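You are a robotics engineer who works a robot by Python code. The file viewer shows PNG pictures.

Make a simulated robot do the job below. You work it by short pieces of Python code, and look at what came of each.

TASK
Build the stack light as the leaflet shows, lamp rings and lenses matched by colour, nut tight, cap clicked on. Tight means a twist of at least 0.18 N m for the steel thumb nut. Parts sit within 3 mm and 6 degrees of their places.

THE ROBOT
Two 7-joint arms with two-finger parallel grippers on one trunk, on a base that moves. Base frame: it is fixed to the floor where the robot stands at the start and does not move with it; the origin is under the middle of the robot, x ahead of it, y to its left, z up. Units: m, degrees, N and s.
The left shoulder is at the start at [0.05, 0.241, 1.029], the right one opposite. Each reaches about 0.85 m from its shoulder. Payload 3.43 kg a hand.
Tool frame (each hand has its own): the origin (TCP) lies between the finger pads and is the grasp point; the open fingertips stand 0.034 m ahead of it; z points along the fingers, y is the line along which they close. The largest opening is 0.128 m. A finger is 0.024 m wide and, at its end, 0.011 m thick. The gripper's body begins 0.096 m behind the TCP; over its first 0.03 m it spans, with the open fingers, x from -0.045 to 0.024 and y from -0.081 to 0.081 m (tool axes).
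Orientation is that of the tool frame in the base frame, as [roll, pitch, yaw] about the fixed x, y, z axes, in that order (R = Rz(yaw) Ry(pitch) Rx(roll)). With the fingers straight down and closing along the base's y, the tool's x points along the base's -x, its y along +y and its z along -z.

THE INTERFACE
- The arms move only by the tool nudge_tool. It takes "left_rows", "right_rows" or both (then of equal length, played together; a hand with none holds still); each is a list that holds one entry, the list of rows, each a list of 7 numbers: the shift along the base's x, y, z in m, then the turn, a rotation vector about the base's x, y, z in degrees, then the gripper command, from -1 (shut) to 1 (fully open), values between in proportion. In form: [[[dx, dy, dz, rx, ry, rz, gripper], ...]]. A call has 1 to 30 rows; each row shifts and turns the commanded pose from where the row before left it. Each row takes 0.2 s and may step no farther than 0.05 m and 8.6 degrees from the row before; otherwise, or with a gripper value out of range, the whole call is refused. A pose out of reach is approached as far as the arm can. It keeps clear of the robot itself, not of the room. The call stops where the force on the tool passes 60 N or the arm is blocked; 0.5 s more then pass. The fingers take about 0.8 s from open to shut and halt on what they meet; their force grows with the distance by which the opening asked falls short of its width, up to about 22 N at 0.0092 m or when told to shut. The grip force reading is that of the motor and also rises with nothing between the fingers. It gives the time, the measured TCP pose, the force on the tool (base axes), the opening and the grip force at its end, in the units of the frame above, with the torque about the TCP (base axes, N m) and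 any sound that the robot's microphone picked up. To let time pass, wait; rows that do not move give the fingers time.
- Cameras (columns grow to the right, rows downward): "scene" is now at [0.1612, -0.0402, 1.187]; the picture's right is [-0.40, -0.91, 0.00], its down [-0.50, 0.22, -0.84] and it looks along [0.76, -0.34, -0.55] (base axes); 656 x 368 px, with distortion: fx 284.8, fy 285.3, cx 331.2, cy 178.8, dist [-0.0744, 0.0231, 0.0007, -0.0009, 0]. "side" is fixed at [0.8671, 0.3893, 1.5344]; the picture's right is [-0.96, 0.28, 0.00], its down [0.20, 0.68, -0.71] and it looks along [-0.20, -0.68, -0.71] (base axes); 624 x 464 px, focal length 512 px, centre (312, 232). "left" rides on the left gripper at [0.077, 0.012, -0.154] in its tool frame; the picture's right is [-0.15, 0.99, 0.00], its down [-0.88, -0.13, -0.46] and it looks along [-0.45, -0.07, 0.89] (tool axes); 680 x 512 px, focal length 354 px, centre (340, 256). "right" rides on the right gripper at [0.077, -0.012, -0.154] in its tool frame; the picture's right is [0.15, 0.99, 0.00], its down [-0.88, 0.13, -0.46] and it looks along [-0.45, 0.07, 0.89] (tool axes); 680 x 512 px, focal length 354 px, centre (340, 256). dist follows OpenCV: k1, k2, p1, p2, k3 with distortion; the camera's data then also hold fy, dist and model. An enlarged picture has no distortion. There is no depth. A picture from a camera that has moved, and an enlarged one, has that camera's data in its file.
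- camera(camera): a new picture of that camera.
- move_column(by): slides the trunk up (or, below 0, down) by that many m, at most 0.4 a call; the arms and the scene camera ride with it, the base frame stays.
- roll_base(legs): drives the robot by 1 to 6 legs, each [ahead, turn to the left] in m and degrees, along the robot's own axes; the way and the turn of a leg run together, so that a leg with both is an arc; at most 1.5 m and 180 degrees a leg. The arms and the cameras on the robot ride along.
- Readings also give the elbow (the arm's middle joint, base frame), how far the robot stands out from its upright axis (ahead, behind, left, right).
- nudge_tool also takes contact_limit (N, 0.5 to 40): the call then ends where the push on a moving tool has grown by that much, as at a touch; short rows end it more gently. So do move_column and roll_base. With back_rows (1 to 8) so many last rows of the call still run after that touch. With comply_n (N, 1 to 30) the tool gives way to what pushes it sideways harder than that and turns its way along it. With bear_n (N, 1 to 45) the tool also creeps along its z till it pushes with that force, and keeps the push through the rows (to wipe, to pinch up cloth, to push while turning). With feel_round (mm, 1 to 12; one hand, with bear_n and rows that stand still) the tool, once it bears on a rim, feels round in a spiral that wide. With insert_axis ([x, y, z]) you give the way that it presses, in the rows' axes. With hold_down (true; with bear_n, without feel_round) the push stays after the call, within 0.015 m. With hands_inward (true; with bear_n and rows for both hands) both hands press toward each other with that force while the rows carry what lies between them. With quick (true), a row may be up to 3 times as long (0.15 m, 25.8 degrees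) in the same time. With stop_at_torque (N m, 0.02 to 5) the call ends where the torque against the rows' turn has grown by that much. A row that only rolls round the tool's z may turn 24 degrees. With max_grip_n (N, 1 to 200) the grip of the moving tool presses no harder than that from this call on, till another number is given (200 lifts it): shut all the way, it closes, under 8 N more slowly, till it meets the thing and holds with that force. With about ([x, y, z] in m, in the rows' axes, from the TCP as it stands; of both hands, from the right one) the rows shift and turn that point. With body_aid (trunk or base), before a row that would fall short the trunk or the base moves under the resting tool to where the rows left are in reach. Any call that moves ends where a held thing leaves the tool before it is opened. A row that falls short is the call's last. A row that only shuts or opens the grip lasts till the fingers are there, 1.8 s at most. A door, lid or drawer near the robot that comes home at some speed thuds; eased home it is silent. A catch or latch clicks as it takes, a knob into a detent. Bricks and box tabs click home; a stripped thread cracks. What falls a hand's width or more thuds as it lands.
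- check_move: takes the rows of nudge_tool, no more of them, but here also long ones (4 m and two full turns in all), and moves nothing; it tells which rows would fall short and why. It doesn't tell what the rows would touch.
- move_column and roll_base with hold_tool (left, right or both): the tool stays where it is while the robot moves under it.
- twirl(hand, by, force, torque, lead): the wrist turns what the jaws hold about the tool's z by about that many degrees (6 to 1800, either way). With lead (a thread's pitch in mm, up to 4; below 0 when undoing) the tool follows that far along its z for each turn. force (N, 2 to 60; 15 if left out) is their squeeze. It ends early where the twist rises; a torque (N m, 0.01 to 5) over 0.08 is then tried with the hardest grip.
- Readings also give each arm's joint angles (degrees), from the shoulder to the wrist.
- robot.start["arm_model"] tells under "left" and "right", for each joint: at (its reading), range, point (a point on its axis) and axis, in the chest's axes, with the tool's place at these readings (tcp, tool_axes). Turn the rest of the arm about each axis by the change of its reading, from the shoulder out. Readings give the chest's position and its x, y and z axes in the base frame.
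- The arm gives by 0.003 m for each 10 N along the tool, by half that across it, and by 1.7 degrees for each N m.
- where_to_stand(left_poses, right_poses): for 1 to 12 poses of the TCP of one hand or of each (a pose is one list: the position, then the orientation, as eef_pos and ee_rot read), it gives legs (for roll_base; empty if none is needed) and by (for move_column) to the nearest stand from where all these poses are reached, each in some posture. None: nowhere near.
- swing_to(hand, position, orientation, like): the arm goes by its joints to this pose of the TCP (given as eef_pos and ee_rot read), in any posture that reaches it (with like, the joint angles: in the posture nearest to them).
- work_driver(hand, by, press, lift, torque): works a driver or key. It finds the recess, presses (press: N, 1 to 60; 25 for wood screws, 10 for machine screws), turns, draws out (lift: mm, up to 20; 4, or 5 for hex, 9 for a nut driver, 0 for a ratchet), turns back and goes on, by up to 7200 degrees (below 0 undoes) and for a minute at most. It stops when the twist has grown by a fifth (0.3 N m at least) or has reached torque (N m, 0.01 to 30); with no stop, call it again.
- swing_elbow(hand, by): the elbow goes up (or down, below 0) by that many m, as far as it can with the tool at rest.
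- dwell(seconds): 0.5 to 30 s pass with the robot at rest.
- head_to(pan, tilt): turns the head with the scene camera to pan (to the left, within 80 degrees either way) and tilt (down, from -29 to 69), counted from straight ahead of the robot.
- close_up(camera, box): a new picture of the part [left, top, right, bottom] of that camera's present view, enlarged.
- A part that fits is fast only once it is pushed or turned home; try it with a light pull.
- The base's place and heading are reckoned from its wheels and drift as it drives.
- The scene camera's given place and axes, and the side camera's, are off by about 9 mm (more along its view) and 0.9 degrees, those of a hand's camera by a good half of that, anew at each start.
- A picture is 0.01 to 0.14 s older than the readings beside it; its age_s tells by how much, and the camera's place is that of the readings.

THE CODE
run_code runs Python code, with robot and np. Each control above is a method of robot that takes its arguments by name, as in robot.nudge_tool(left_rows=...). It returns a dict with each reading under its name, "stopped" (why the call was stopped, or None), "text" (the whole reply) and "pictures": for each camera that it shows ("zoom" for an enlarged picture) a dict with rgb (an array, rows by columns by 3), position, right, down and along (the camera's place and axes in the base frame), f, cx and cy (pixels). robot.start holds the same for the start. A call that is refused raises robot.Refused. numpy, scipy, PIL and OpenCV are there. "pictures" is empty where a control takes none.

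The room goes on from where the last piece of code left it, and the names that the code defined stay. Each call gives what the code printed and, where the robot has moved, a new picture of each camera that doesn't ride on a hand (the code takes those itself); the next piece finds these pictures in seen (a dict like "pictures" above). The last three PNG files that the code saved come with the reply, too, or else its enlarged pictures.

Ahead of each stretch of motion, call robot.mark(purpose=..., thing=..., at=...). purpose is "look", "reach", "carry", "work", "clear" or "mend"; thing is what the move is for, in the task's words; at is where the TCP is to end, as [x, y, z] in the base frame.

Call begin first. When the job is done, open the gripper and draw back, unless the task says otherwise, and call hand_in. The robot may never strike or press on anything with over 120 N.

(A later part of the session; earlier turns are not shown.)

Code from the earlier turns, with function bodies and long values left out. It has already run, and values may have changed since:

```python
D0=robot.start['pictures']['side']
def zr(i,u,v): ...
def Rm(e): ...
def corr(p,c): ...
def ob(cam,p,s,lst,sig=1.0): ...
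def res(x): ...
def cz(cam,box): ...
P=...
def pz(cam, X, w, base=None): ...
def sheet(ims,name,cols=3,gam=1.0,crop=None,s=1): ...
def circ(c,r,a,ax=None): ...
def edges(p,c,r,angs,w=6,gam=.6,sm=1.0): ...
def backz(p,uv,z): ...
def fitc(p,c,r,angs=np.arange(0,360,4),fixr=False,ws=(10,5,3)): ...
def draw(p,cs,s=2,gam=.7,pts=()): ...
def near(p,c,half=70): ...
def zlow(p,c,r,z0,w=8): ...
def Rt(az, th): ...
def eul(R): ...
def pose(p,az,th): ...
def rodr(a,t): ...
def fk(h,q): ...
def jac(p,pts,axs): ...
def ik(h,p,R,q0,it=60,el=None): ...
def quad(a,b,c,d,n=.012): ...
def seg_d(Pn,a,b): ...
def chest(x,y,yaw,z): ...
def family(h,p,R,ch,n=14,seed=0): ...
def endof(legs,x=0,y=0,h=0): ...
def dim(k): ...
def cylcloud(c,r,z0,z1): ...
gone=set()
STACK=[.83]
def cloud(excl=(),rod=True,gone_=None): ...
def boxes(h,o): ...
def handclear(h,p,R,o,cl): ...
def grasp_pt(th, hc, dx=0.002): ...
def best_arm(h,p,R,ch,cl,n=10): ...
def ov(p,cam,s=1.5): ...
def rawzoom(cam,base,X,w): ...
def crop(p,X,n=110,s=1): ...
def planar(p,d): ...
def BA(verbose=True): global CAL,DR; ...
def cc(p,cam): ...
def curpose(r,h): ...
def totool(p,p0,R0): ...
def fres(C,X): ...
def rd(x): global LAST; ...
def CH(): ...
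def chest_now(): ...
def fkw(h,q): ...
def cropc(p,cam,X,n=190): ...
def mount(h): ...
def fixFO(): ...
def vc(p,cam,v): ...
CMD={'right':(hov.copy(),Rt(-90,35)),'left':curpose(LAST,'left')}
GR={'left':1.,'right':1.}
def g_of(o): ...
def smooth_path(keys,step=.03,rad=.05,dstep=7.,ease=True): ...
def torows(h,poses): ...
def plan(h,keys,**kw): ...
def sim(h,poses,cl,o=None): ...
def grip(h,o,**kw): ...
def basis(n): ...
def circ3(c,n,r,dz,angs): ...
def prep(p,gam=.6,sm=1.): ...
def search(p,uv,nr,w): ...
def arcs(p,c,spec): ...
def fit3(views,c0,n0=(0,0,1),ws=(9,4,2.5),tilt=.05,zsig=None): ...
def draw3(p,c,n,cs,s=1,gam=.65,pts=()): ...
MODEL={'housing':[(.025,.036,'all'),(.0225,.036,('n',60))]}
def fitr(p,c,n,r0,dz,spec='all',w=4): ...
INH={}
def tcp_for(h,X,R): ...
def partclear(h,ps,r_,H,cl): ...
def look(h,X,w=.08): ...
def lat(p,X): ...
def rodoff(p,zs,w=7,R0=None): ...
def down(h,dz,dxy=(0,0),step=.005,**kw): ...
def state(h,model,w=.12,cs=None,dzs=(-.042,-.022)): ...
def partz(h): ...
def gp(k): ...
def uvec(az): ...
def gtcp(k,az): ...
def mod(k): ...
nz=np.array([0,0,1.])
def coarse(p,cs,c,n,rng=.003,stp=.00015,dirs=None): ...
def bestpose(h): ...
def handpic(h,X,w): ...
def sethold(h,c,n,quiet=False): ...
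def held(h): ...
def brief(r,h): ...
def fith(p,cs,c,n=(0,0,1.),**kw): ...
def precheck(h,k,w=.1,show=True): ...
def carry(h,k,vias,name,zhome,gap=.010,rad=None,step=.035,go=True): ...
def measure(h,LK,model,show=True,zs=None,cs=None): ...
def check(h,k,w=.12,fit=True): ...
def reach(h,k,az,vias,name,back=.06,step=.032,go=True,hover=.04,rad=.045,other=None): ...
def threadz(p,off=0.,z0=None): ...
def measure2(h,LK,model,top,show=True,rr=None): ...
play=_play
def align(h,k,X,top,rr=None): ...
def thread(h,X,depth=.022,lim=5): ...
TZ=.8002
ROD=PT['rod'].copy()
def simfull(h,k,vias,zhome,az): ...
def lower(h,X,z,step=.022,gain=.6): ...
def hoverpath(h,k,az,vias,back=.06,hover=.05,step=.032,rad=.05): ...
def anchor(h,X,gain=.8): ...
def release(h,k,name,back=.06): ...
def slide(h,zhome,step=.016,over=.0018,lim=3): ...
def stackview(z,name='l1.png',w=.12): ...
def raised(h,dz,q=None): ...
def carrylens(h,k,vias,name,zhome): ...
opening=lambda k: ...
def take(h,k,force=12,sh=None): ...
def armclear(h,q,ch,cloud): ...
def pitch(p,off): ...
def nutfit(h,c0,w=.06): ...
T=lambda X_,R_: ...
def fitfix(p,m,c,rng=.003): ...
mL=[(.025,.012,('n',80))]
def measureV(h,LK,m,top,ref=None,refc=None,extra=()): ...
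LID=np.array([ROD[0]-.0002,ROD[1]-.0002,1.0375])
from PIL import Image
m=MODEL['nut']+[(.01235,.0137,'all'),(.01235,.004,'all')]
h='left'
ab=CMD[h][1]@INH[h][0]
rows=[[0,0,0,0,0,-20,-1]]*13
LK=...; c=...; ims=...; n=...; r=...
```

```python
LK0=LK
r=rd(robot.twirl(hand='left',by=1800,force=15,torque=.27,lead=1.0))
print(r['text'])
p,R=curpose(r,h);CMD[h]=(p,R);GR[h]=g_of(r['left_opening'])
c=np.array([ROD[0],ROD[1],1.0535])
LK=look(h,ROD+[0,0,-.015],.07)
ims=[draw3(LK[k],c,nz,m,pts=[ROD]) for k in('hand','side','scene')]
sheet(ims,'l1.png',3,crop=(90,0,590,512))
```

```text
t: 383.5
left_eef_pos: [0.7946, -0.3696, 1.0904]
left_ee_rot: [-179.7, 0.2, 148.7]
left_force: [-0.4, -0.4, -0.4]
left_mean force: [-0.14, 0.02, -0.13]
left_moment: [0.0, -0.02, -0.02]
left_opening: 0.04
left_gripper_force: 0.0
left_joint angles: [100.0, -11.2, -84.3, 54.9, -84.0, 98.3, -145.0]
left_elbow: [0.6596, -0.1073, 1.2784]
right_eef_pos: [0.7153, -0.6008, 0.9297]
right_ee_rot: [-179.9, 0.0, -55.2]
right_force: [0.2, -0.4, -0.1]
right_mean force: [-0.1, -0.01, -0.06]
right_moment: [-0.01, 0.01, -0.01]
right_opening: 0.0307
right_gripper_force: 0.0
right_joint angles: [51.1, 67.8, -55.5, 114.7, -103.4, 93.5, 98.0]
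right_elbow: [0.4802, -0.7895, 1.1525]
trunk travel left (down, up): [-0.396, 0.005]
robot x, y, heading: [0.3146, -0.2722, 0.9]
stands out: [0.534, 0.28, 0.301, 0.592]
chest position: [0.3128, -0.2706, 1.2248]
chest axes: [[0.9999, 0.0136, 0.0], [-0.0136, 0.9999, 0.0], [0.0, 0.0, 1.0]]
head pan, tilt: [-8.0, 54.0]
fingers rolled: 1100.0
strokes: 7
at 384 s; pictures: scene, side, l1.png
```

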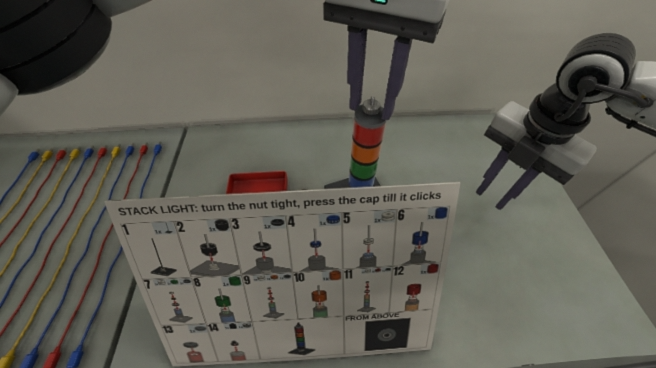

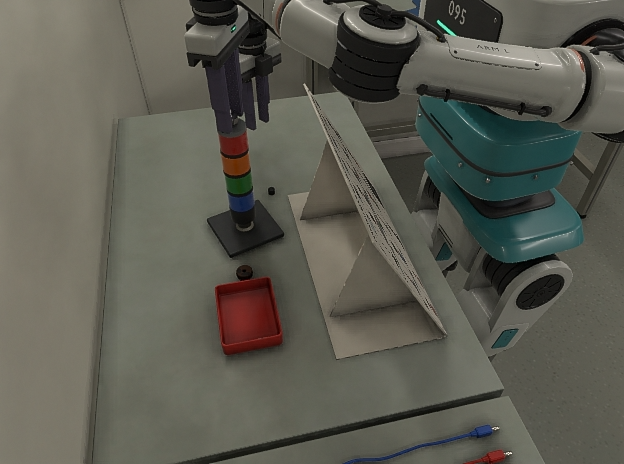

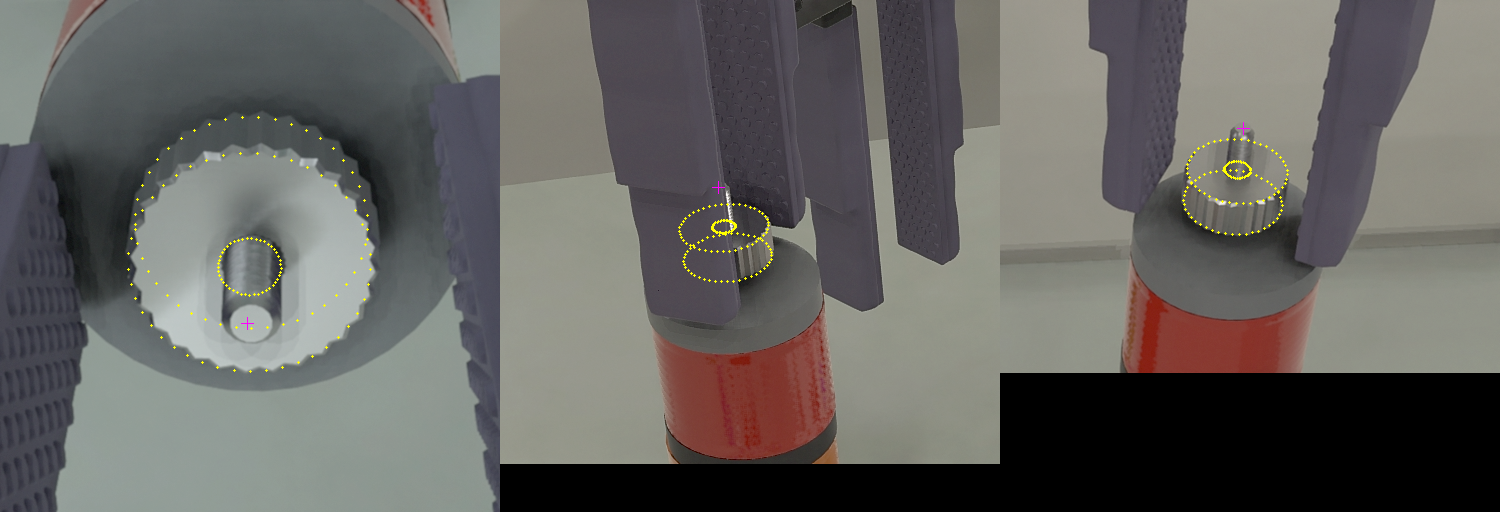

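```python
print({k:v for k,v in r.items() if k not in('pictures','text') and not k.startswith('right')})
```

```text
{'stopped': None, 't': 383.5, 'left_eef_pos': [0.7946, -0.3696, 1.0904], 'left_ee_rot': [-179.7, 0.2, 148.7], 'left_force': [-0.4, -0.4, -0.4], 'left_mean force': [-0.14, 0.02, -0.13], 'left_moment': [0.0, -0.02, -0.02], 'left_opening': 0.04, 'left_gripper_force': 0.0, 'left_joint angles': [100.0, -11.2, -84.3, 54.9, -84.0, 98.3, -145.0], 'left_elbow': [0.6596, -0.1073, 1.2784], 'trunk travel left (down, up)': [-0.396, 0.005], 'robot x, y, heading': [0.3146, -0.2722, 0.9], 'stands out': [0.534, 0.28, 0.301, 0.592], 'chest position': [0.3128, -0.2706, 1.2248], 'chest axes': [[0.9999, 0.0136, 0.0], [-0.0136, 0.9999, 0.0], [0.0, 0.0, 1.0]], 'head pan, tilt': [-8.0, 54.0], 'fingers rolled': 1100.0, 'strokes': 7}
at 384 s; pictures: none, as the robot has not moved
```

```python
r=rd(robot.twirl(hand='left',by=720,force=15,torque=.27,lead=1.0))
print({k:v for k,v in r.items() if k not in('pictures','text') and not k.startswith('right')})
print(r['text'][-400:])
p,R=curpose(r,h);CMD[h]=(p,R);GR[h]=g_of(r['left_opening'])
LK=look(h,ROD+[0,0,-.015],.07)
ims=[draw3(LK[k],c,nz,m,pts=[ROD]) for k in('hand','side','scene')]
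sheet(ims,'l1.png',3,crop=(90,0,590,512))
```

```text
{'stopped': 'the twist at the wrist rose to the torque asked for', 't': 418.4, 'left_eef_pos': [0.7949, -0.3697, 1.0899], 'left_ee_rot': [-180.0, -0.3, -102.7], 'left_force': [-0.8, 0.3, 0.7], 'left_mean force': [-0.17, 0.01, -0.05], 'left_moment': [0.01, 0.02, 0.02], 'left_opening': 0.0388, 'left_gripper_force': 0.1, 'left_joint angles': [101.4, -11.1, -87.0, 54.8, -81.0, 96.7, -36.8], 'left_elbow': [0.6534, -0.1044, 1.2838], 'trunk travel left (down, up)': [-0.396, 0.005], 'robot x, y, heading': [0.3146, -0.2722, 0.9], 'stands out': [0.548, 0.28, 0.301, 0.592], 'chest position': [0.3128, -0.2706, 1.2248], 'chest axes': [[0.9999, 0.0136, 0.0], [-0.0136, 0.9999, 0.0], [0.0, 0.0, 1.0]], 'head pan, tilt': [-8.0, 54.0], 'fingers rolled': 242.0, 'strokes': 4}
w: [0.4802, -0.7895, 1.1525]
trunk travel left (down, up): [-0.396, 0.005]
robot x, y, heading: [0.3146, -0.2722, 0.9]
stands out: [0.548, 0.28, 0.301, 0.592]
chest position: [0.3128, -0.2706, 1.2248]
chest axes: [[0.9999, 0.0136, 0.0], [-0.0136, 0.9999, 0.0], [0.0, 0.0, 1.0]]
head pan, tilt: [-8.0, 54.0]
fingers rolled: 242.0
strokes: 4
stopped: the twist at the wrist rose to the torque asked for
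at 418 s; pictures: scene, side, l1.png
```

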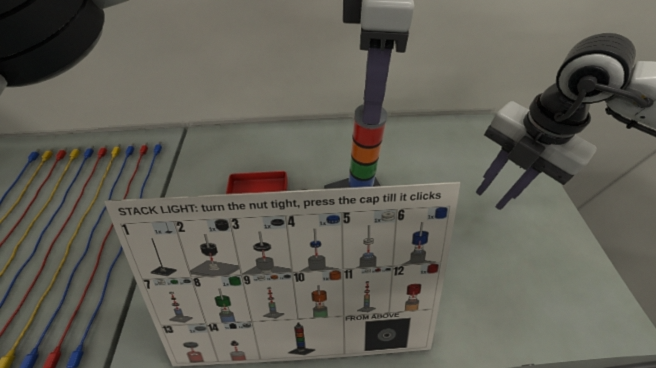

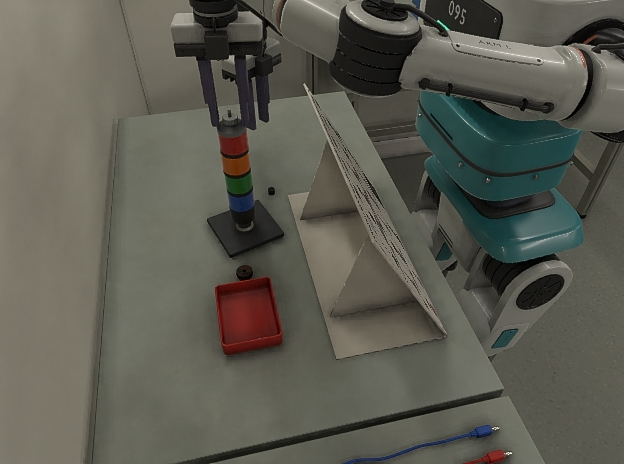

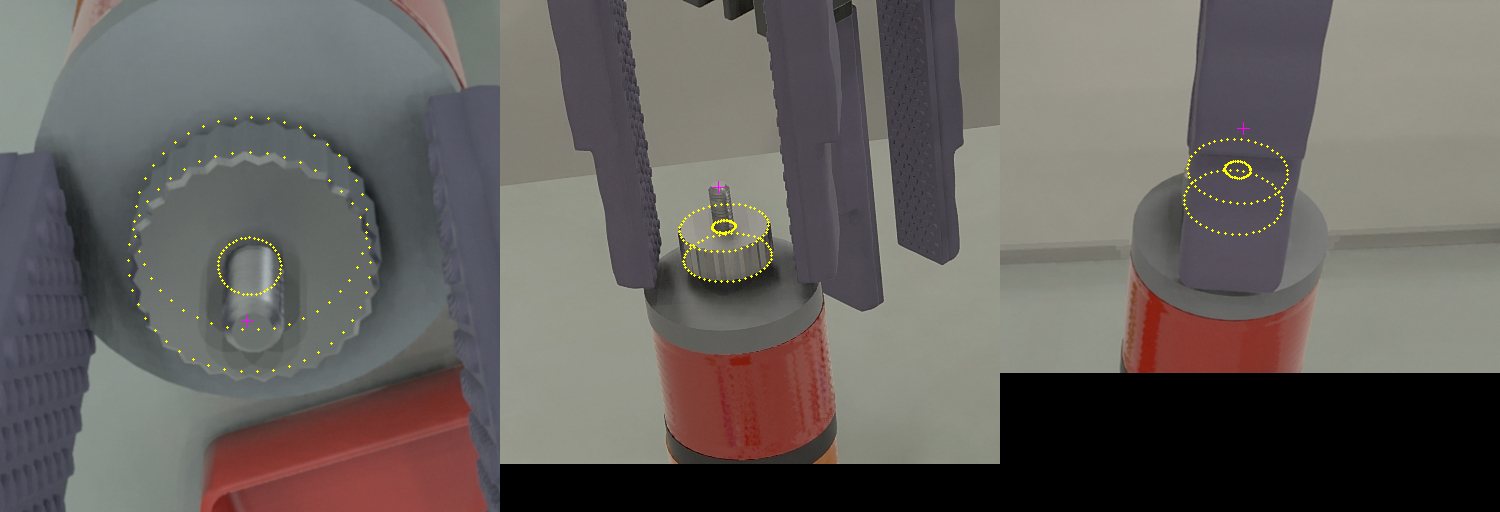

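```python
print(P['cap'])
Xc=np.array([P['cap'][0],P['cap'][1],TZ+.007])
pc=cc(rawzoom('side',D0,Xc,.05),'side')
z1=robot.close_up(camera='scene',box=[150,305,290,368])['pictures']['zoom']['rgb']
z2=robot.close_up(camera='scene',box=[270,300,430,368])['pictures']['zoom']['rgb']
Image.fromarray(pc['rgb']).save('l0.png');Image.fromarray(z1).save('l1.png');Image.fromarray(z2).save('l2.png')
```

```text
[ 0.718  -0.4692  0.8148]
at 418 s; pictures: l0.png, l1.png, l2.png
```

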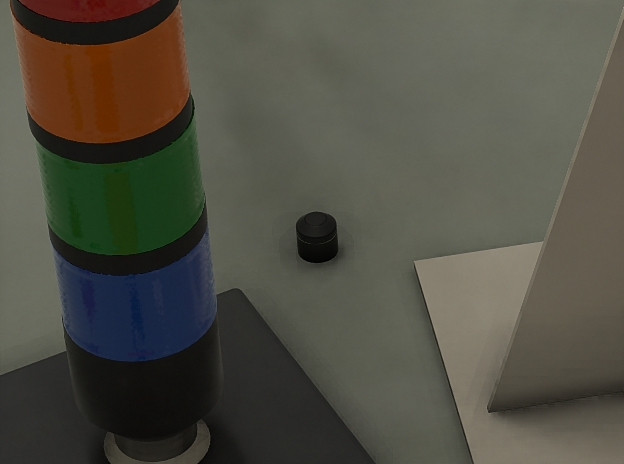

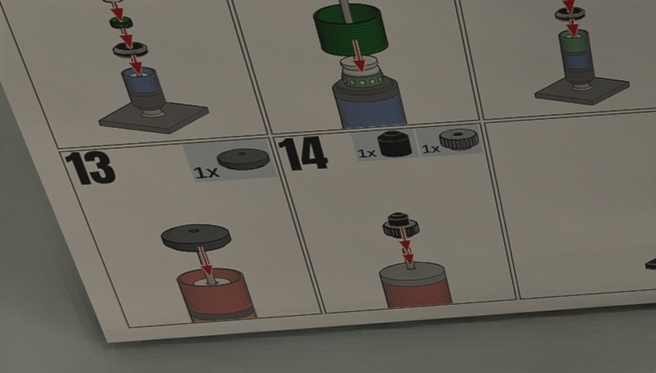

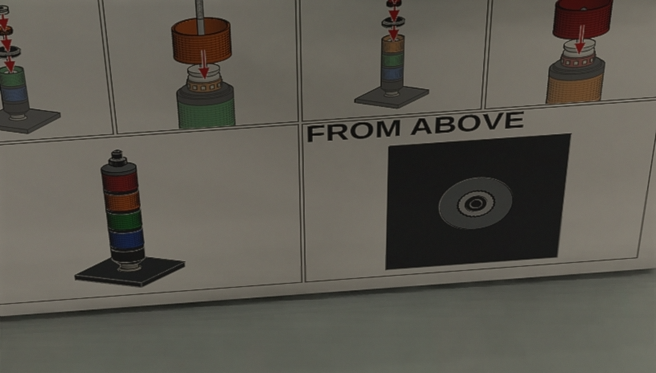

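```python
print(gone)
cl=cloud(['cap'])
cap=np.array([P['cap'][0],P['cap'][1],TZ])
for th in(0,6,12):
    for az in(-40,-55,-70,-85,-100):
        R=Rt(az,th);tip=cap+[0,0,.004+.012*np.sin(np.radians(th))];p=tip-R[:,2]*.034
        print(th,az,[round(handclear('right',p+[0,0,dz],R,.03,cl),3) for dz in(0,.03,.06)])
```

```text
{'dD', 'housing', 'LR', 'rB', 'nut', 'lid', 'dA', 'LG', 'LB', 'rG', 'rR', 'sC', 'LO', 'sA', 'rO', 'sB', 'dB', 'sD', 'dC'}
0 -40 [np.float64(0.011), np.float64(0.019), np.float64(0.019)]
0 -55 [np.float64(0.013), np.float64(0.015), np.float64(0.015)]
0 -70 [np.float64(0.012), np.float64(0.022), np.float64(0.019)]
0 -85 [np.float64(0.01), np.float64(0.006), np.float64(0.001)]
0 -100 [np.float64(0.014), np.float64(0.008), np.float64(0.0)]
6 -40 [np.float64(0.011), np.float64(0.019), np.float64(0.019)]
6 -55 [np.float64(0.013), np.float64(0.021), np.float64(0.021)]
6 -70 [np.float64(0.012), np.float64(0.03), np.float64(0.034)]
6 -85 [np.float64(0.01), np.float64(0.024), np.float64(0.021)]
6 -100 [np.float64(0.014), np.float64(0.007), np.float64(0.001)]
12 -40 [np.float64(0.011), np.float64(0.019), np.float64(0.019)]
12 -55 [np.float64(0.013), np.float64(0.029), np.float64(0.029)]
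12 -70 [np.float64(0.012), np.float64(0.031), np.float64(0.047)]
12 -85 [np.float64(0.01), np.float64(0.032), np.float64(0.038)]
12 -100 [np.float64(0.014), np.float64(0.024), np.float64(0.018)]
at 418 s; pictures: none, as the robot has not moved
```

```python
STACK[0]=1.054
clL=cloud()
pL,RL=CMD['left']
psL=plan('left',[(pL+[0,0,.075],None,None),([.66,.0,1.19],Rt(-60,0),None)],step=.04,rad=.03)
sim('left',psL,clL,o=.04)
Rc=Rt(-66,0)
hov=np.array([cap[0],cap[1],TZ+.034+.035])
psR=plan('right',[([cap[0]+.004,cap[1]-.03,hov[2]+.025],Rc,g_of(.034)),(hov,Rc,g_of(.034))],step=.02,rad=.03)
sim('right',psR,cl,o=.034)
print([round(handclear('right',p,R,.034,cl),3) for p,R,g in psR])
print([round(handclear('left',p,R,.04,clL),3) for p,R,g in psL])
print(robot.check_move(left_rows=[torows('left',psL)])['text'][:600])
print(robot.check_move(right_rows=[torows('right',psR)])['text'][:600])
```

```text
sim left 13 rows; hand 0.02 @ 0 arm 0.152 @ 0 ikerr 0.0001 q [113.  59. -76. 115. -64. 114.   2.] min [104. -13. -86.  48. -80.  99. -40.] max [113.  59. -76. 115. -64. 114.   2.]
sim right 9 rows; hand 0.019 @ 8 arm 0.034 @ 8 ikerr 0.0001 q [  50.   46.  -63.  112. -117.   96.  125.] min [  50.   46.  -63.  112. -117.   94.  100.] max [  51.   66.  -56.  115. -104.   97.  125.]
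[np.float64(0.111), np.float64(0.097), np.float64(0.082), np.float64(0.067), np.float64(0.053), np.float64(0.045), np.float64(0.033), np.float64(0.023), np.float64(0.019)]
[np.float64(0.02), np.float64(0.043), np.float64(0.059), np.float64(0.082), np.float64(0.101), np.float64(0.093), np.float64(0.087), np.float64(0.083), np.float64(0.083), np.float64(0.085), np.float64(0.088), np.float64(0.09), np.float64(0.093)]
every row is in reach
every row is in reach
at 418 s; pictures: scene, side
```

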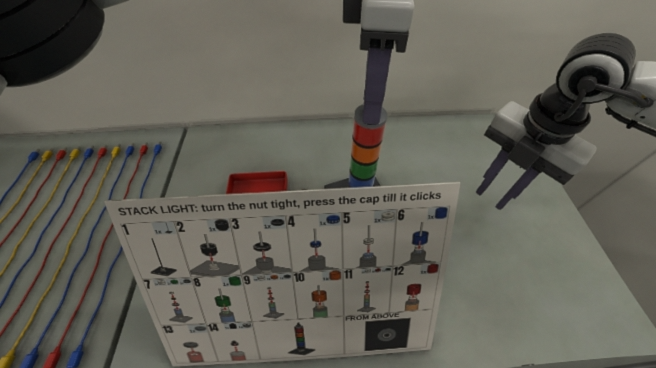

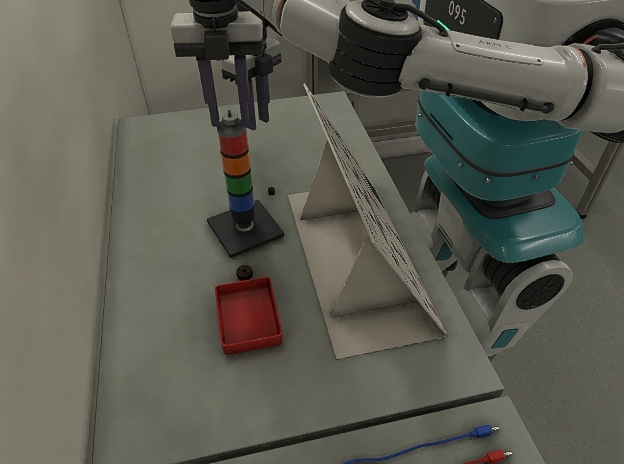

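```python
robot.mark(purpose='clear',thing='steel thumb nut',at=[.66,0,1.19])
r=play({'left':psL})
a,b=stackview(1.06,'l1.png',.07)
h='right'
robot.mark(purpose='reach',thing='cap',at=[float(cap[0]),float(cap[1]),TZ+.038])
r=play({'right':psR})
pcap=handpic(h,cap+[0,0,.008],.07)
mcap=[(.0075,.012,'all'),(.0075,0,'all')]
sheet([pcap['rgb'],draw3(pcap,cap,nz,mcap)],'l0.png',2,.7)
```

```text
left t 421.4 p [0.6596 0.0003 1.1913] err [-0.4  0.3  1.3] [-0.1 -0.2  0. ] F [-0.1, -0.1, -0.3] open 0.0388 gf 0.0 q [121  60 -86 115 -62 110   0] el [0.5  0.23 1.31] 
right t 423.8 p [ 0.7176 -0.4707  0.8675] err [-0.4 -1.5 -1.7] [-0.2 -0.1  0.1] F [0.2, -0.7, -0.6] open 0.0346 gf 0.1 q [  49   46  -63  112 -117   96  125] el [ 0.55 -0.72  1.08]
at 424 s; pictures: scene, side, l1.png, l0.png
```

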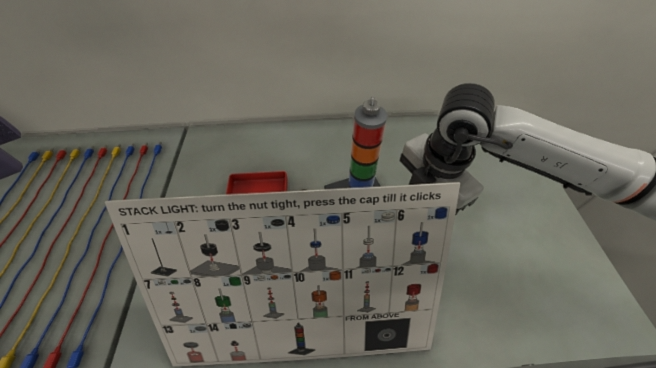

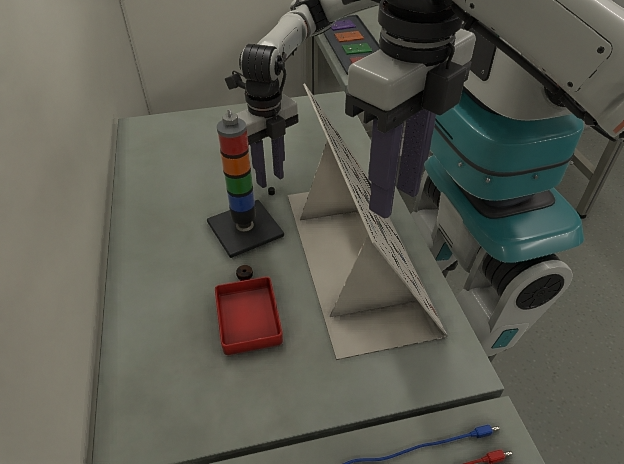

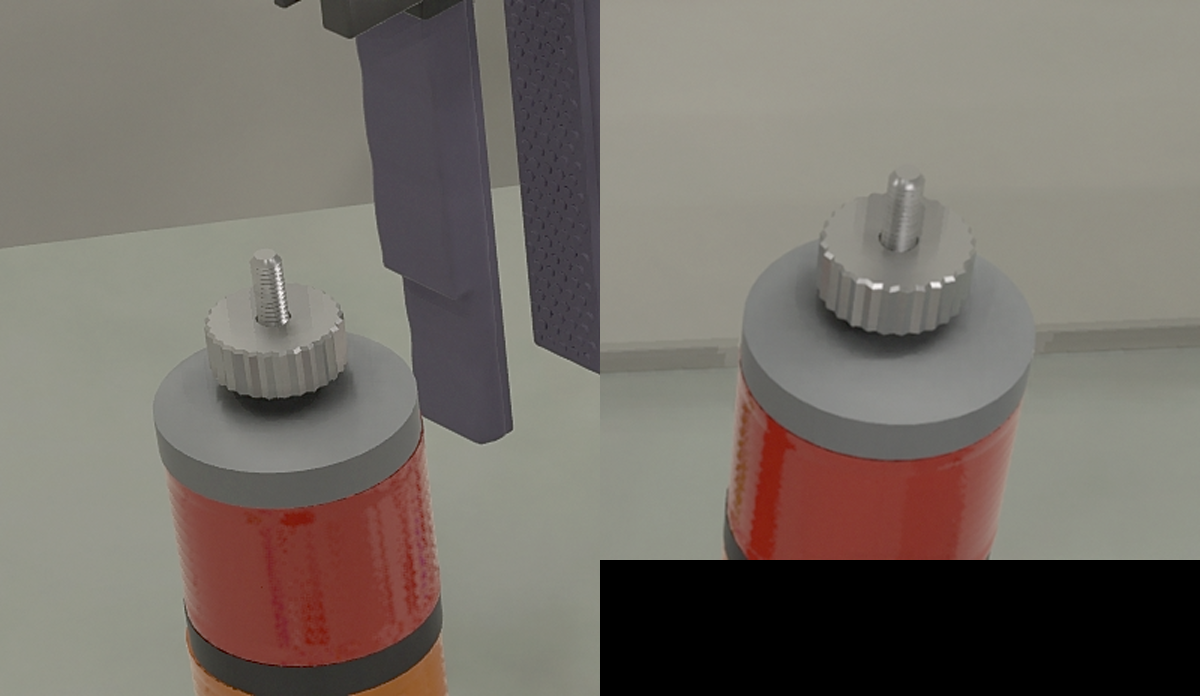

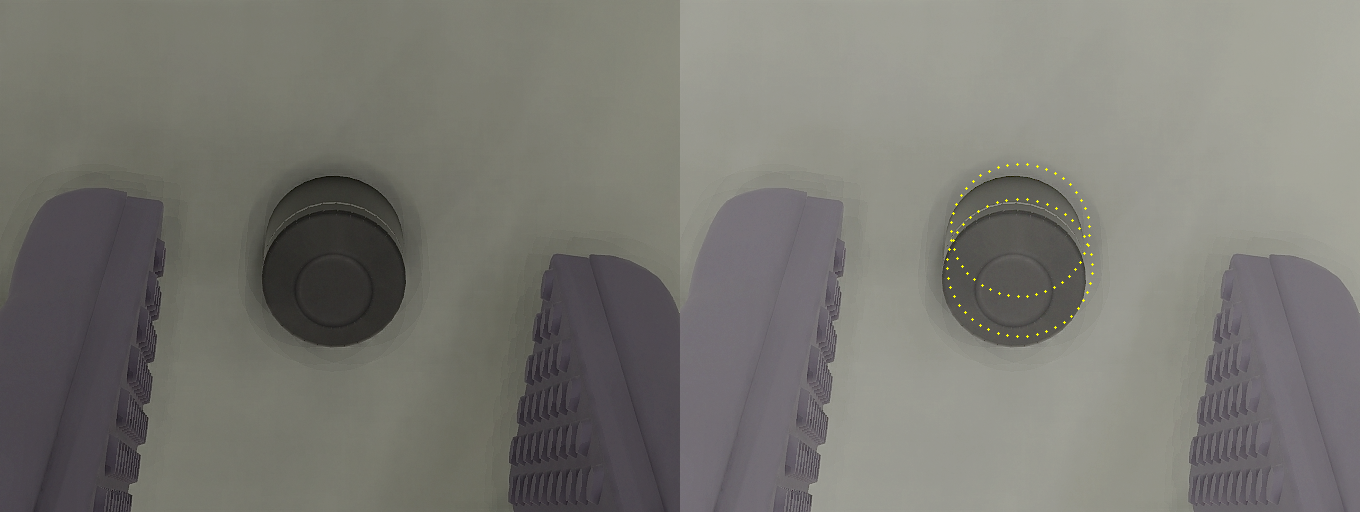

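```python
MODEL['cap']=[(.00745,.012,'all'),(.00745,0,'near')]
try:
    c,q=fitfix(pcap,MODEL['cap'],cap);print(c,q,(c-cap)*1000)
    sheet([draw3(pcap,c,nz,MODEL['cap']+[(.004,.015,'all')])],'l0.png',1,1,crop=(190,130,490,400),s=3)
except Exception as e: print(e)
```

```text
bad operand type for unary -: 'str'
at 424 s; pictures: none, as the robot has not moved
```

```python
MODEL['cap']=[(.00745,.012,'all'),(.00745,0,('n',70))]
c,q=fitfix(pcap,MODEL['cap'],cap);print(c,q,(c-cap)*1000)
print(fitr(pcap,c,nz,.00745,.012),fitr(pcap,c,nz,.004,.015,w=6),fitr(pcap,c,nz,.00745,0,('n',80)))
sheet([draw3(pcap,c,nz,MODEL['cap']+[(.004,.015,'all')])],'l0.png',1,1,crop=(190,130,490,400),s=3)
```

```text
[ 0.7179 -0.4679  0.8002] (0.22, 133, 137) [-0.1034  1.3538  0.0002]
(array([0.0075, 0.0119]), 0.14) (array([0.0039, 0.0157]), 0.57) (array([0.0075, 0.0002]), 0.07)
at 424 s; pictures: l0.png
```

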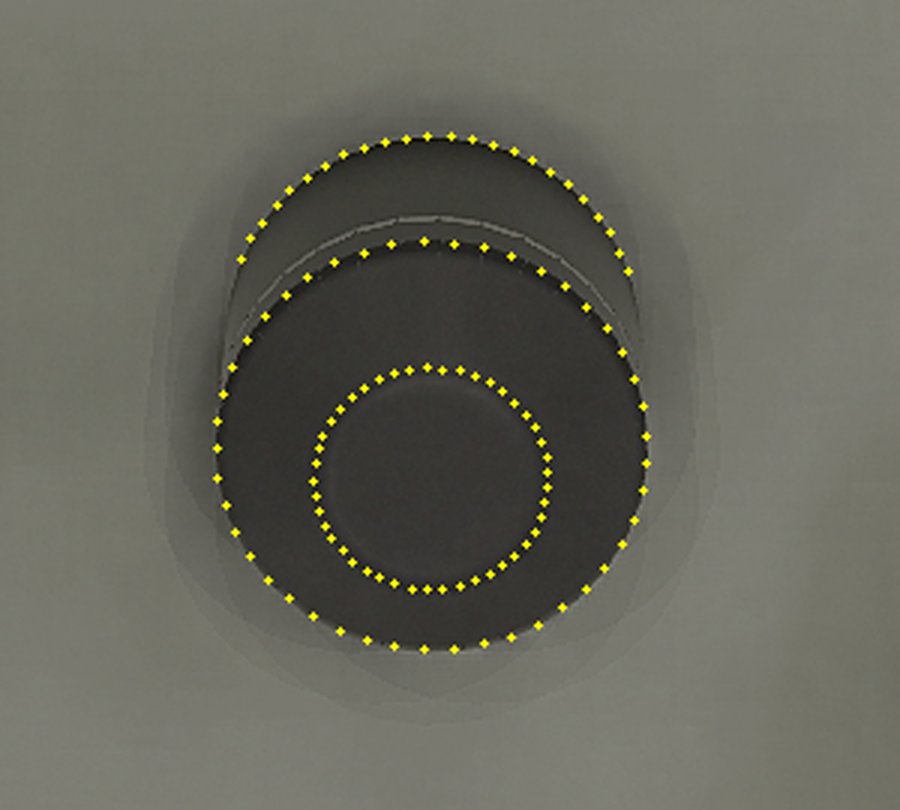

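```python
capc=np.array([0.7179,-0.4685,TZ])
ps=plan(h,[([capc[0],capc[1],TZ+.0375],None,g_of(.026))],step=.008)
r=play({h:ps})
pcap=handpic(h,capc+[0,0,.008],.06)
c,q=fitfix(pcap,MODEL['cap'],capc);p0,R0=bestpose(h);print(c,q,'in tool',R0.T@(c-p0))
sheet([draw3(pcap,c,nz,MODEL['cap']),cc(rawzoom('side',D0,capc+[0,0,.01],.05),'side')['rgb']],'l0.png',2,1)
```

```text
right t 425.5 p [ 0.7173 -0.4704  0.8371] err [-0.6 -1.9 -0.6] [-0.3 -0.3 -0.1] F [-0.4, -0.3, 0.7] open 0.0261 gf 0.0 q [  46   45  -65  110 -121   92  124] el [ 0.55 -0.71  1.07] 
[ 0.7182 -0.468   0.8002] (0.4, 116, 137) in tool [-0.0009 -0.0008  0.0373]
at 426 s; pictures: scene, side, l0.png
```

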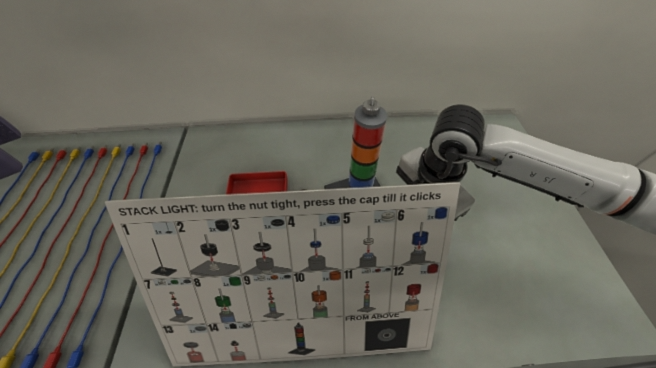

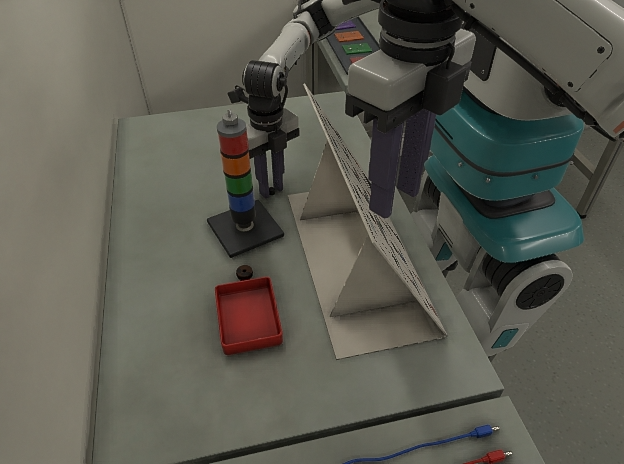

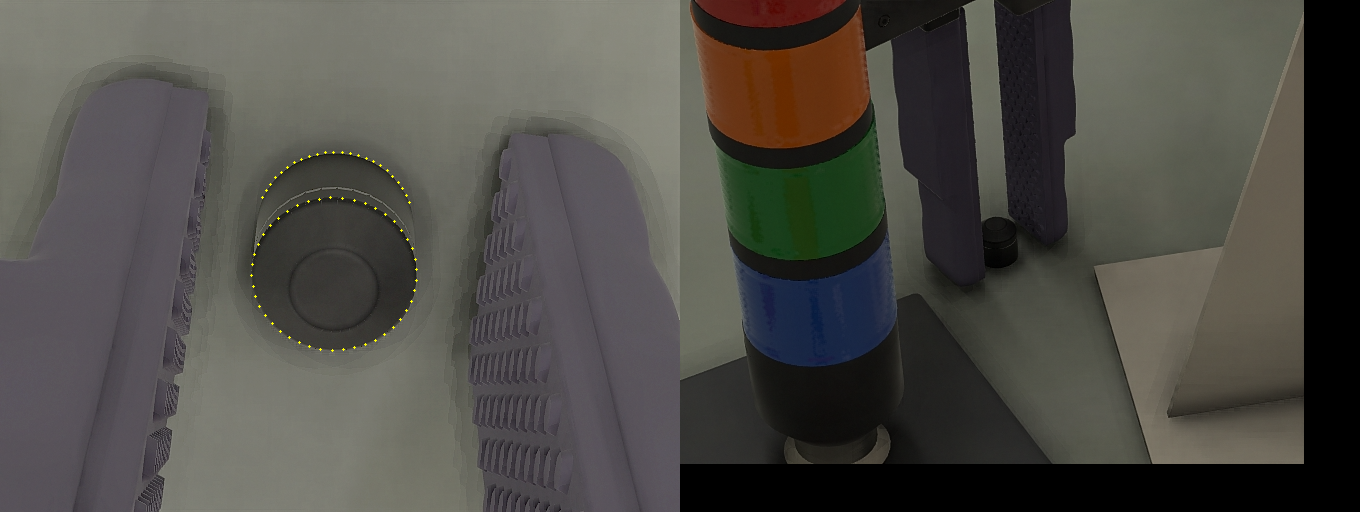

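```python
p_,R_=CMD[h]
r=play({h:[(p_+R_@np.array([-.0006,-.0006,0]),R_,-1.)]+[(p_+R_@np.array([-.0006,-.0006,0]),R_,-1.)]*4},max_grip_n=18)
pcap=handpic(h,capc+[0,0,.008],.06)
c=coarse(pcap,MODEL['cap'],capc,nz,dirs='h');c,n,q=fit3([(pcap,MODEL['cap'])],c,nz,ws=(4,3,2),tilt=.001,zsig=.0001)
p0,R0=bestpose(h);print(c,n,q,'in tool',R0.T@(c-p0))
sheet([draw3(pcap,c,nz,MODEL['cap']),cc(rawzoom('side',D0,capc+[0,0,.01],.05),'side')['rgb']],'l0.png',2,1)
```

```text
right t 427.3 p [ 0.718  -0.4672  0.8367] err [-0.2  0.5 -1. ] [-0.3 -0.3 -0.1] F [-0.12, 0.15, 0.07] open 0.0143 gf 16.7 q [  46   45  -65  110 -121   92  124] el [ 0.55 -0.71  1.07] 
[ 0.7186 -0.4681  0.8001] [ 0.0001 -0.0004  1.    ] (0.46, 94, 128) in tool [ 0.0005 -0.0002  0.0373]
at 427 s; pictures: scene, side, l0.png
```

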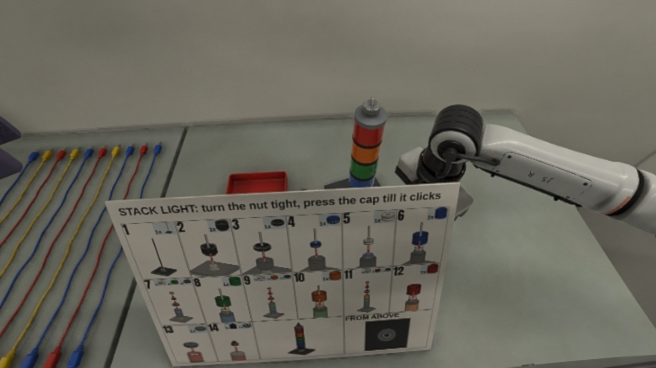

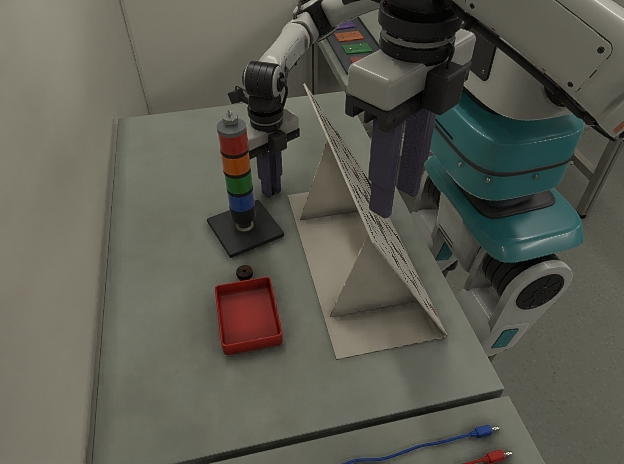

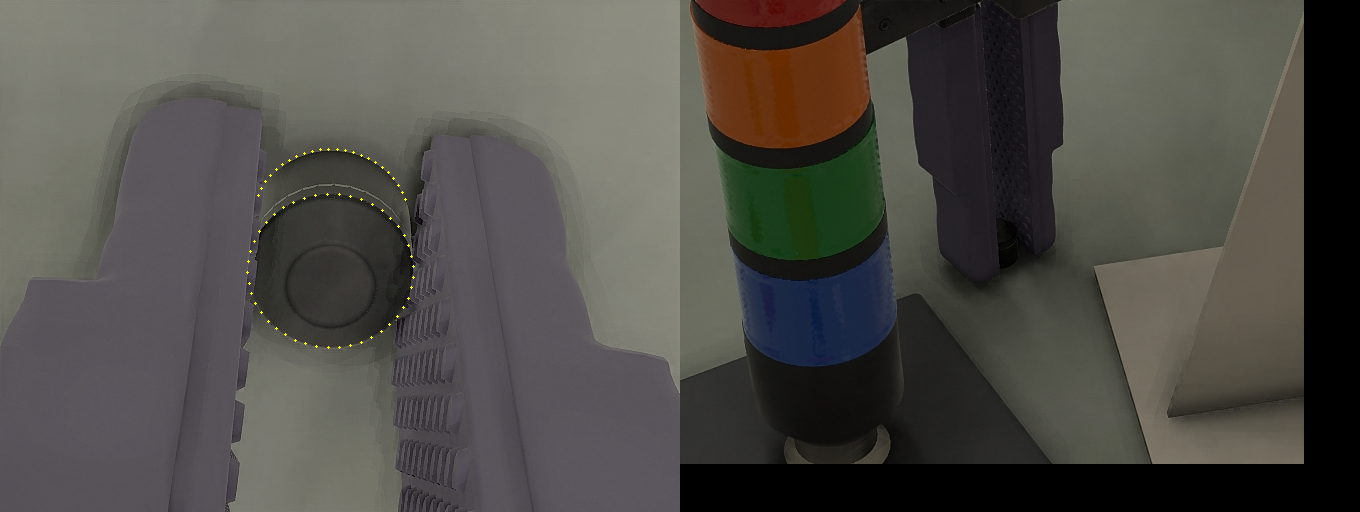

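```python
INH[h]=(np.array([.0005,-.0002,.0370]),np.array([0,0,-1.]))
gone.add('cap');cl=cloud()
Rr=Rt(-85,0)
tgt=tcp_for(h,ROD+[0,0,.007],Rr)
p_,R_=CMD[h]
ps=plan(h,[(p_+[.002,-.003,.04],None,None),([.755,-.485,1.0],Rt(-70,0),None),([.765,-.465,tgt[2]+.02],Rt(-76,0),None),(tgt+[0,0,.022],Rr,None),(tgt,Rr,None)],step=.03,rad=.035)
sim(h,ps,cl,o=.015);partclear(h,ps,.0075,.015,cl)
print([round(float(handclear(h,p,R,.015,cl)),3) for p,R,g in ps])
print(robot.check_move(right_rows=[torows(h,ps)])['text'][:600])
```

```text
sim right 16 rows; hand 0.014 @ 15 arm 0.035 @ 0 ikerr 0.0001 q [ 94.  23. -70.  87. -88. 111. 150.] min [  48.   23.  -70.   86. -119.   94.  125.] max [ 95.  45. -53. 112. -84. 115. 150.]
part clear [0.031 0.046 0.068 0.089 0.089 0.088 0.085 0.081 0.077 0.074 0.075 0.066 0.046 0.03  0.019 0.009]
[0.018, 0.02, 0.023, 0.028, 0.034, 0.05, 0.067, 0.063, 0.064, 0.062, 0.067, 0.061, 0.042, 0.032, 0.023, 0.014]
every row is in reach
at 427 s; pictures: scene, side
```

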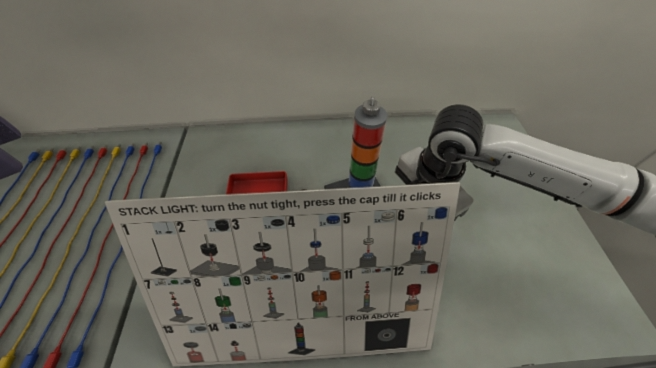

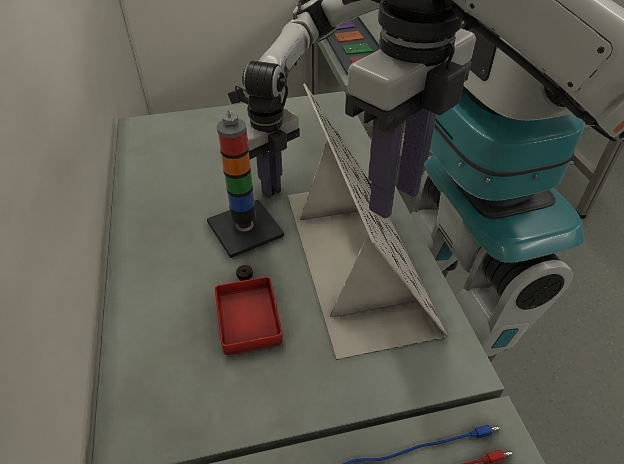

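```python
robot.mark(purpose='carry',thing='cap',at=[float(tgt[0]),float(tgt[1]),1.108])
r=play({h:ps})
c,n=held(h);print((c-ROD)*1000,n)
LK=look(h,ROD+[0,0,.0],.07)
NUT=np.array([ROD[0],ROD[1],1.0535]);mN=[(.01235,.0137,'all'),(.01235,.004,('n',80))]
ims=[]
for k in('hand','side','scene'):
    p2=dict(LK[k]);p2['rgb']=draw3(LK[k],c,nz,MODEL['cap'],pts=[ROD]);p2['rgb']=draw3(p2,NUT,nz,mN,gam=1);ims.append(draw3(p2,LID,nz,mL,gam=1))
sheet(ims,'l1.png',3,crop=(90,0,590,512))
sheet([LK[k]['rgb'] for k in('hand','side','scene')],'l0.png',3,.65,crop=(90,0,590,512))
```

```text
right t 430.9 p [ 0.792  -0.3706  1.1223] err [-2.8 -0.7 -1.6] [-0.1 -0.2 -0.3] F [0.4, 0.3, -0.1] open 0.0143 gf 16.0 q [106  26 -89  88 -76  99 149] el [ 0.64 -0.63  1.31] 
[-2.6548 -0.7102  5.3837] [-0.0036  0.0015  1.    ]
at 431 s; pictures: scene, side, l1.png, l0.png
```

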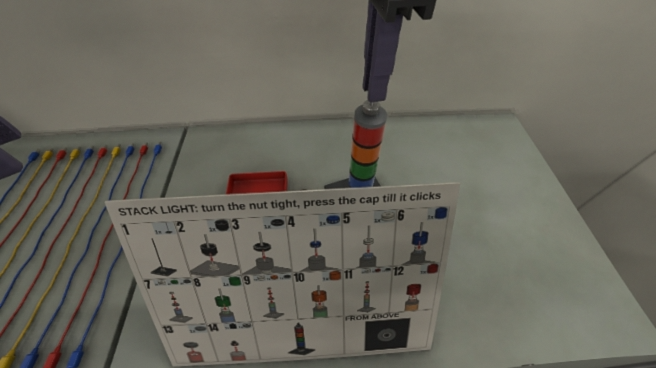

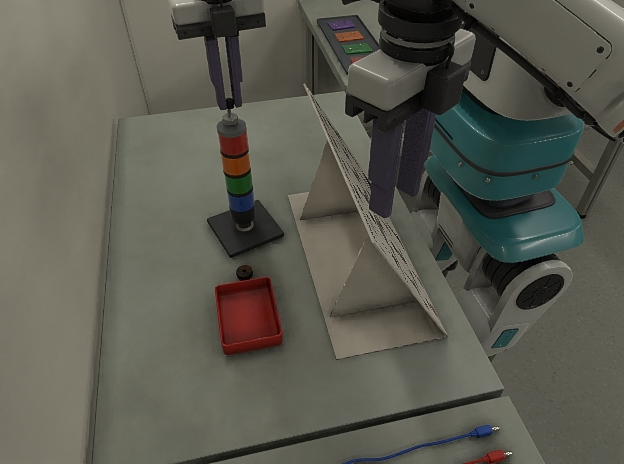

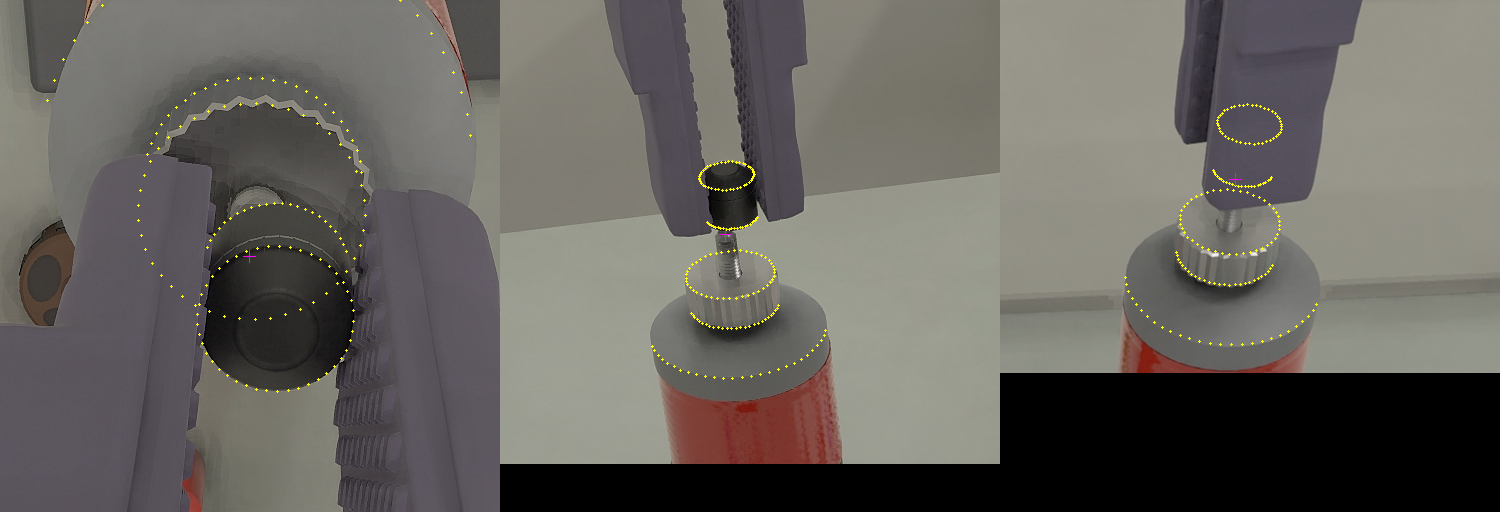

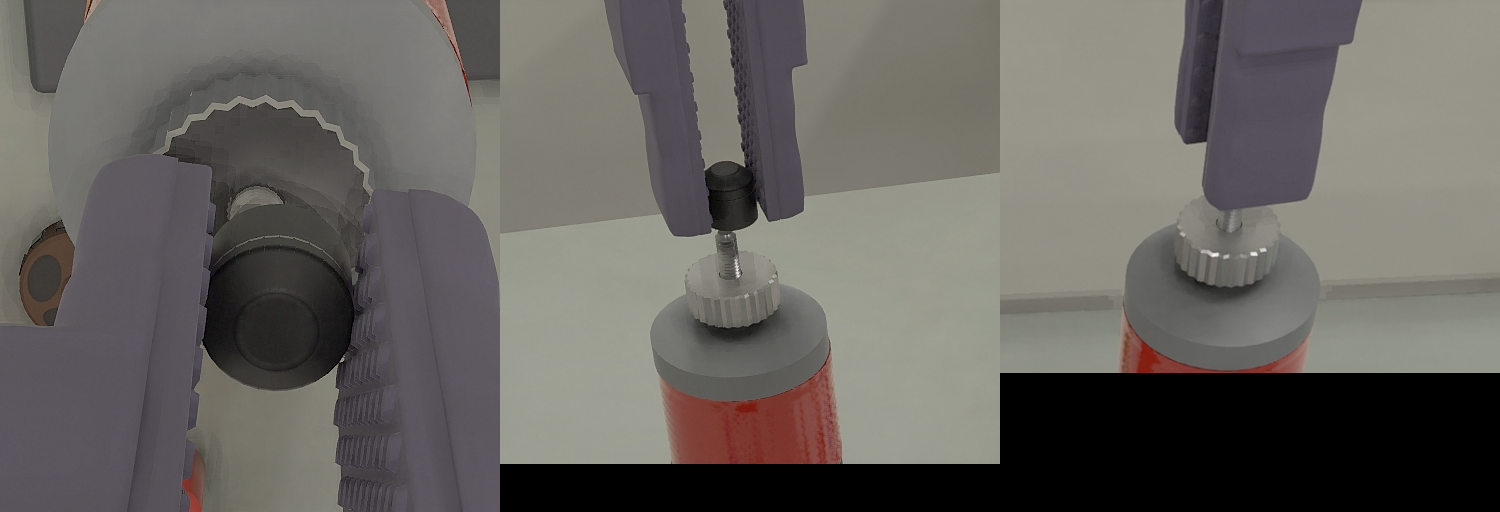

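```python
print(mL)
X=measureV(h,LK,MODEL['cap'],.012)
p=LK['hand']
for m_,c_ in(([(.0032,.014,('n',70))],NUT),([(.0122,.014,('n',60))],NUT),([(.025,.0095,('n',110))],LID)):
    try: print(m_,(fitfix(p,m_,c_,rng=.0015)[0]-c_)*1000,fitfix(p,m_,c_,rng=.0015)[1])
    except Exception as e: print(e)
print(rodoff(LK['side'],np.linspace(1.074,1.078,15),w=4), lat(LK['side'],ROD))
```

```text
[(0.025, 0.012, ('n', 80))]
hand ref [-0.73 -1.34 -0.  ] (0.39, 12, 16) part [-2.71 -0.8   5.39] (0.47, 108, 122)
side ref [-0.05 -0.4  -0.  ] (0.03, 48, 50) part [-2.31  0.17  5.38] (0.37, 68, 100)
OFFSET [-2.12  0.48  5.55] [0.0002, 0.0002]
[(0.0032, 0.014, ('n', 70))] [-0.5743 -0.1653 -0.0003] (0.44, 39, 40)
[(0.0122, 0.014, ('n', 60))] [-0.5917 -0.2325  0.0003] (0.86, 14, 23)
[(0.025, 0.0095, ('n', 110))] [-0.6473 -0.96   -0.    ] (0.77, 18, 28)
(np.float64(-6.843614432608044e-05), np.float64(0.0028622517276787763), np.float64(1.9470047865247737e-07)) [ 0.996  -0.0896  0.    ]
at 431 s; pictures: l0.png
```

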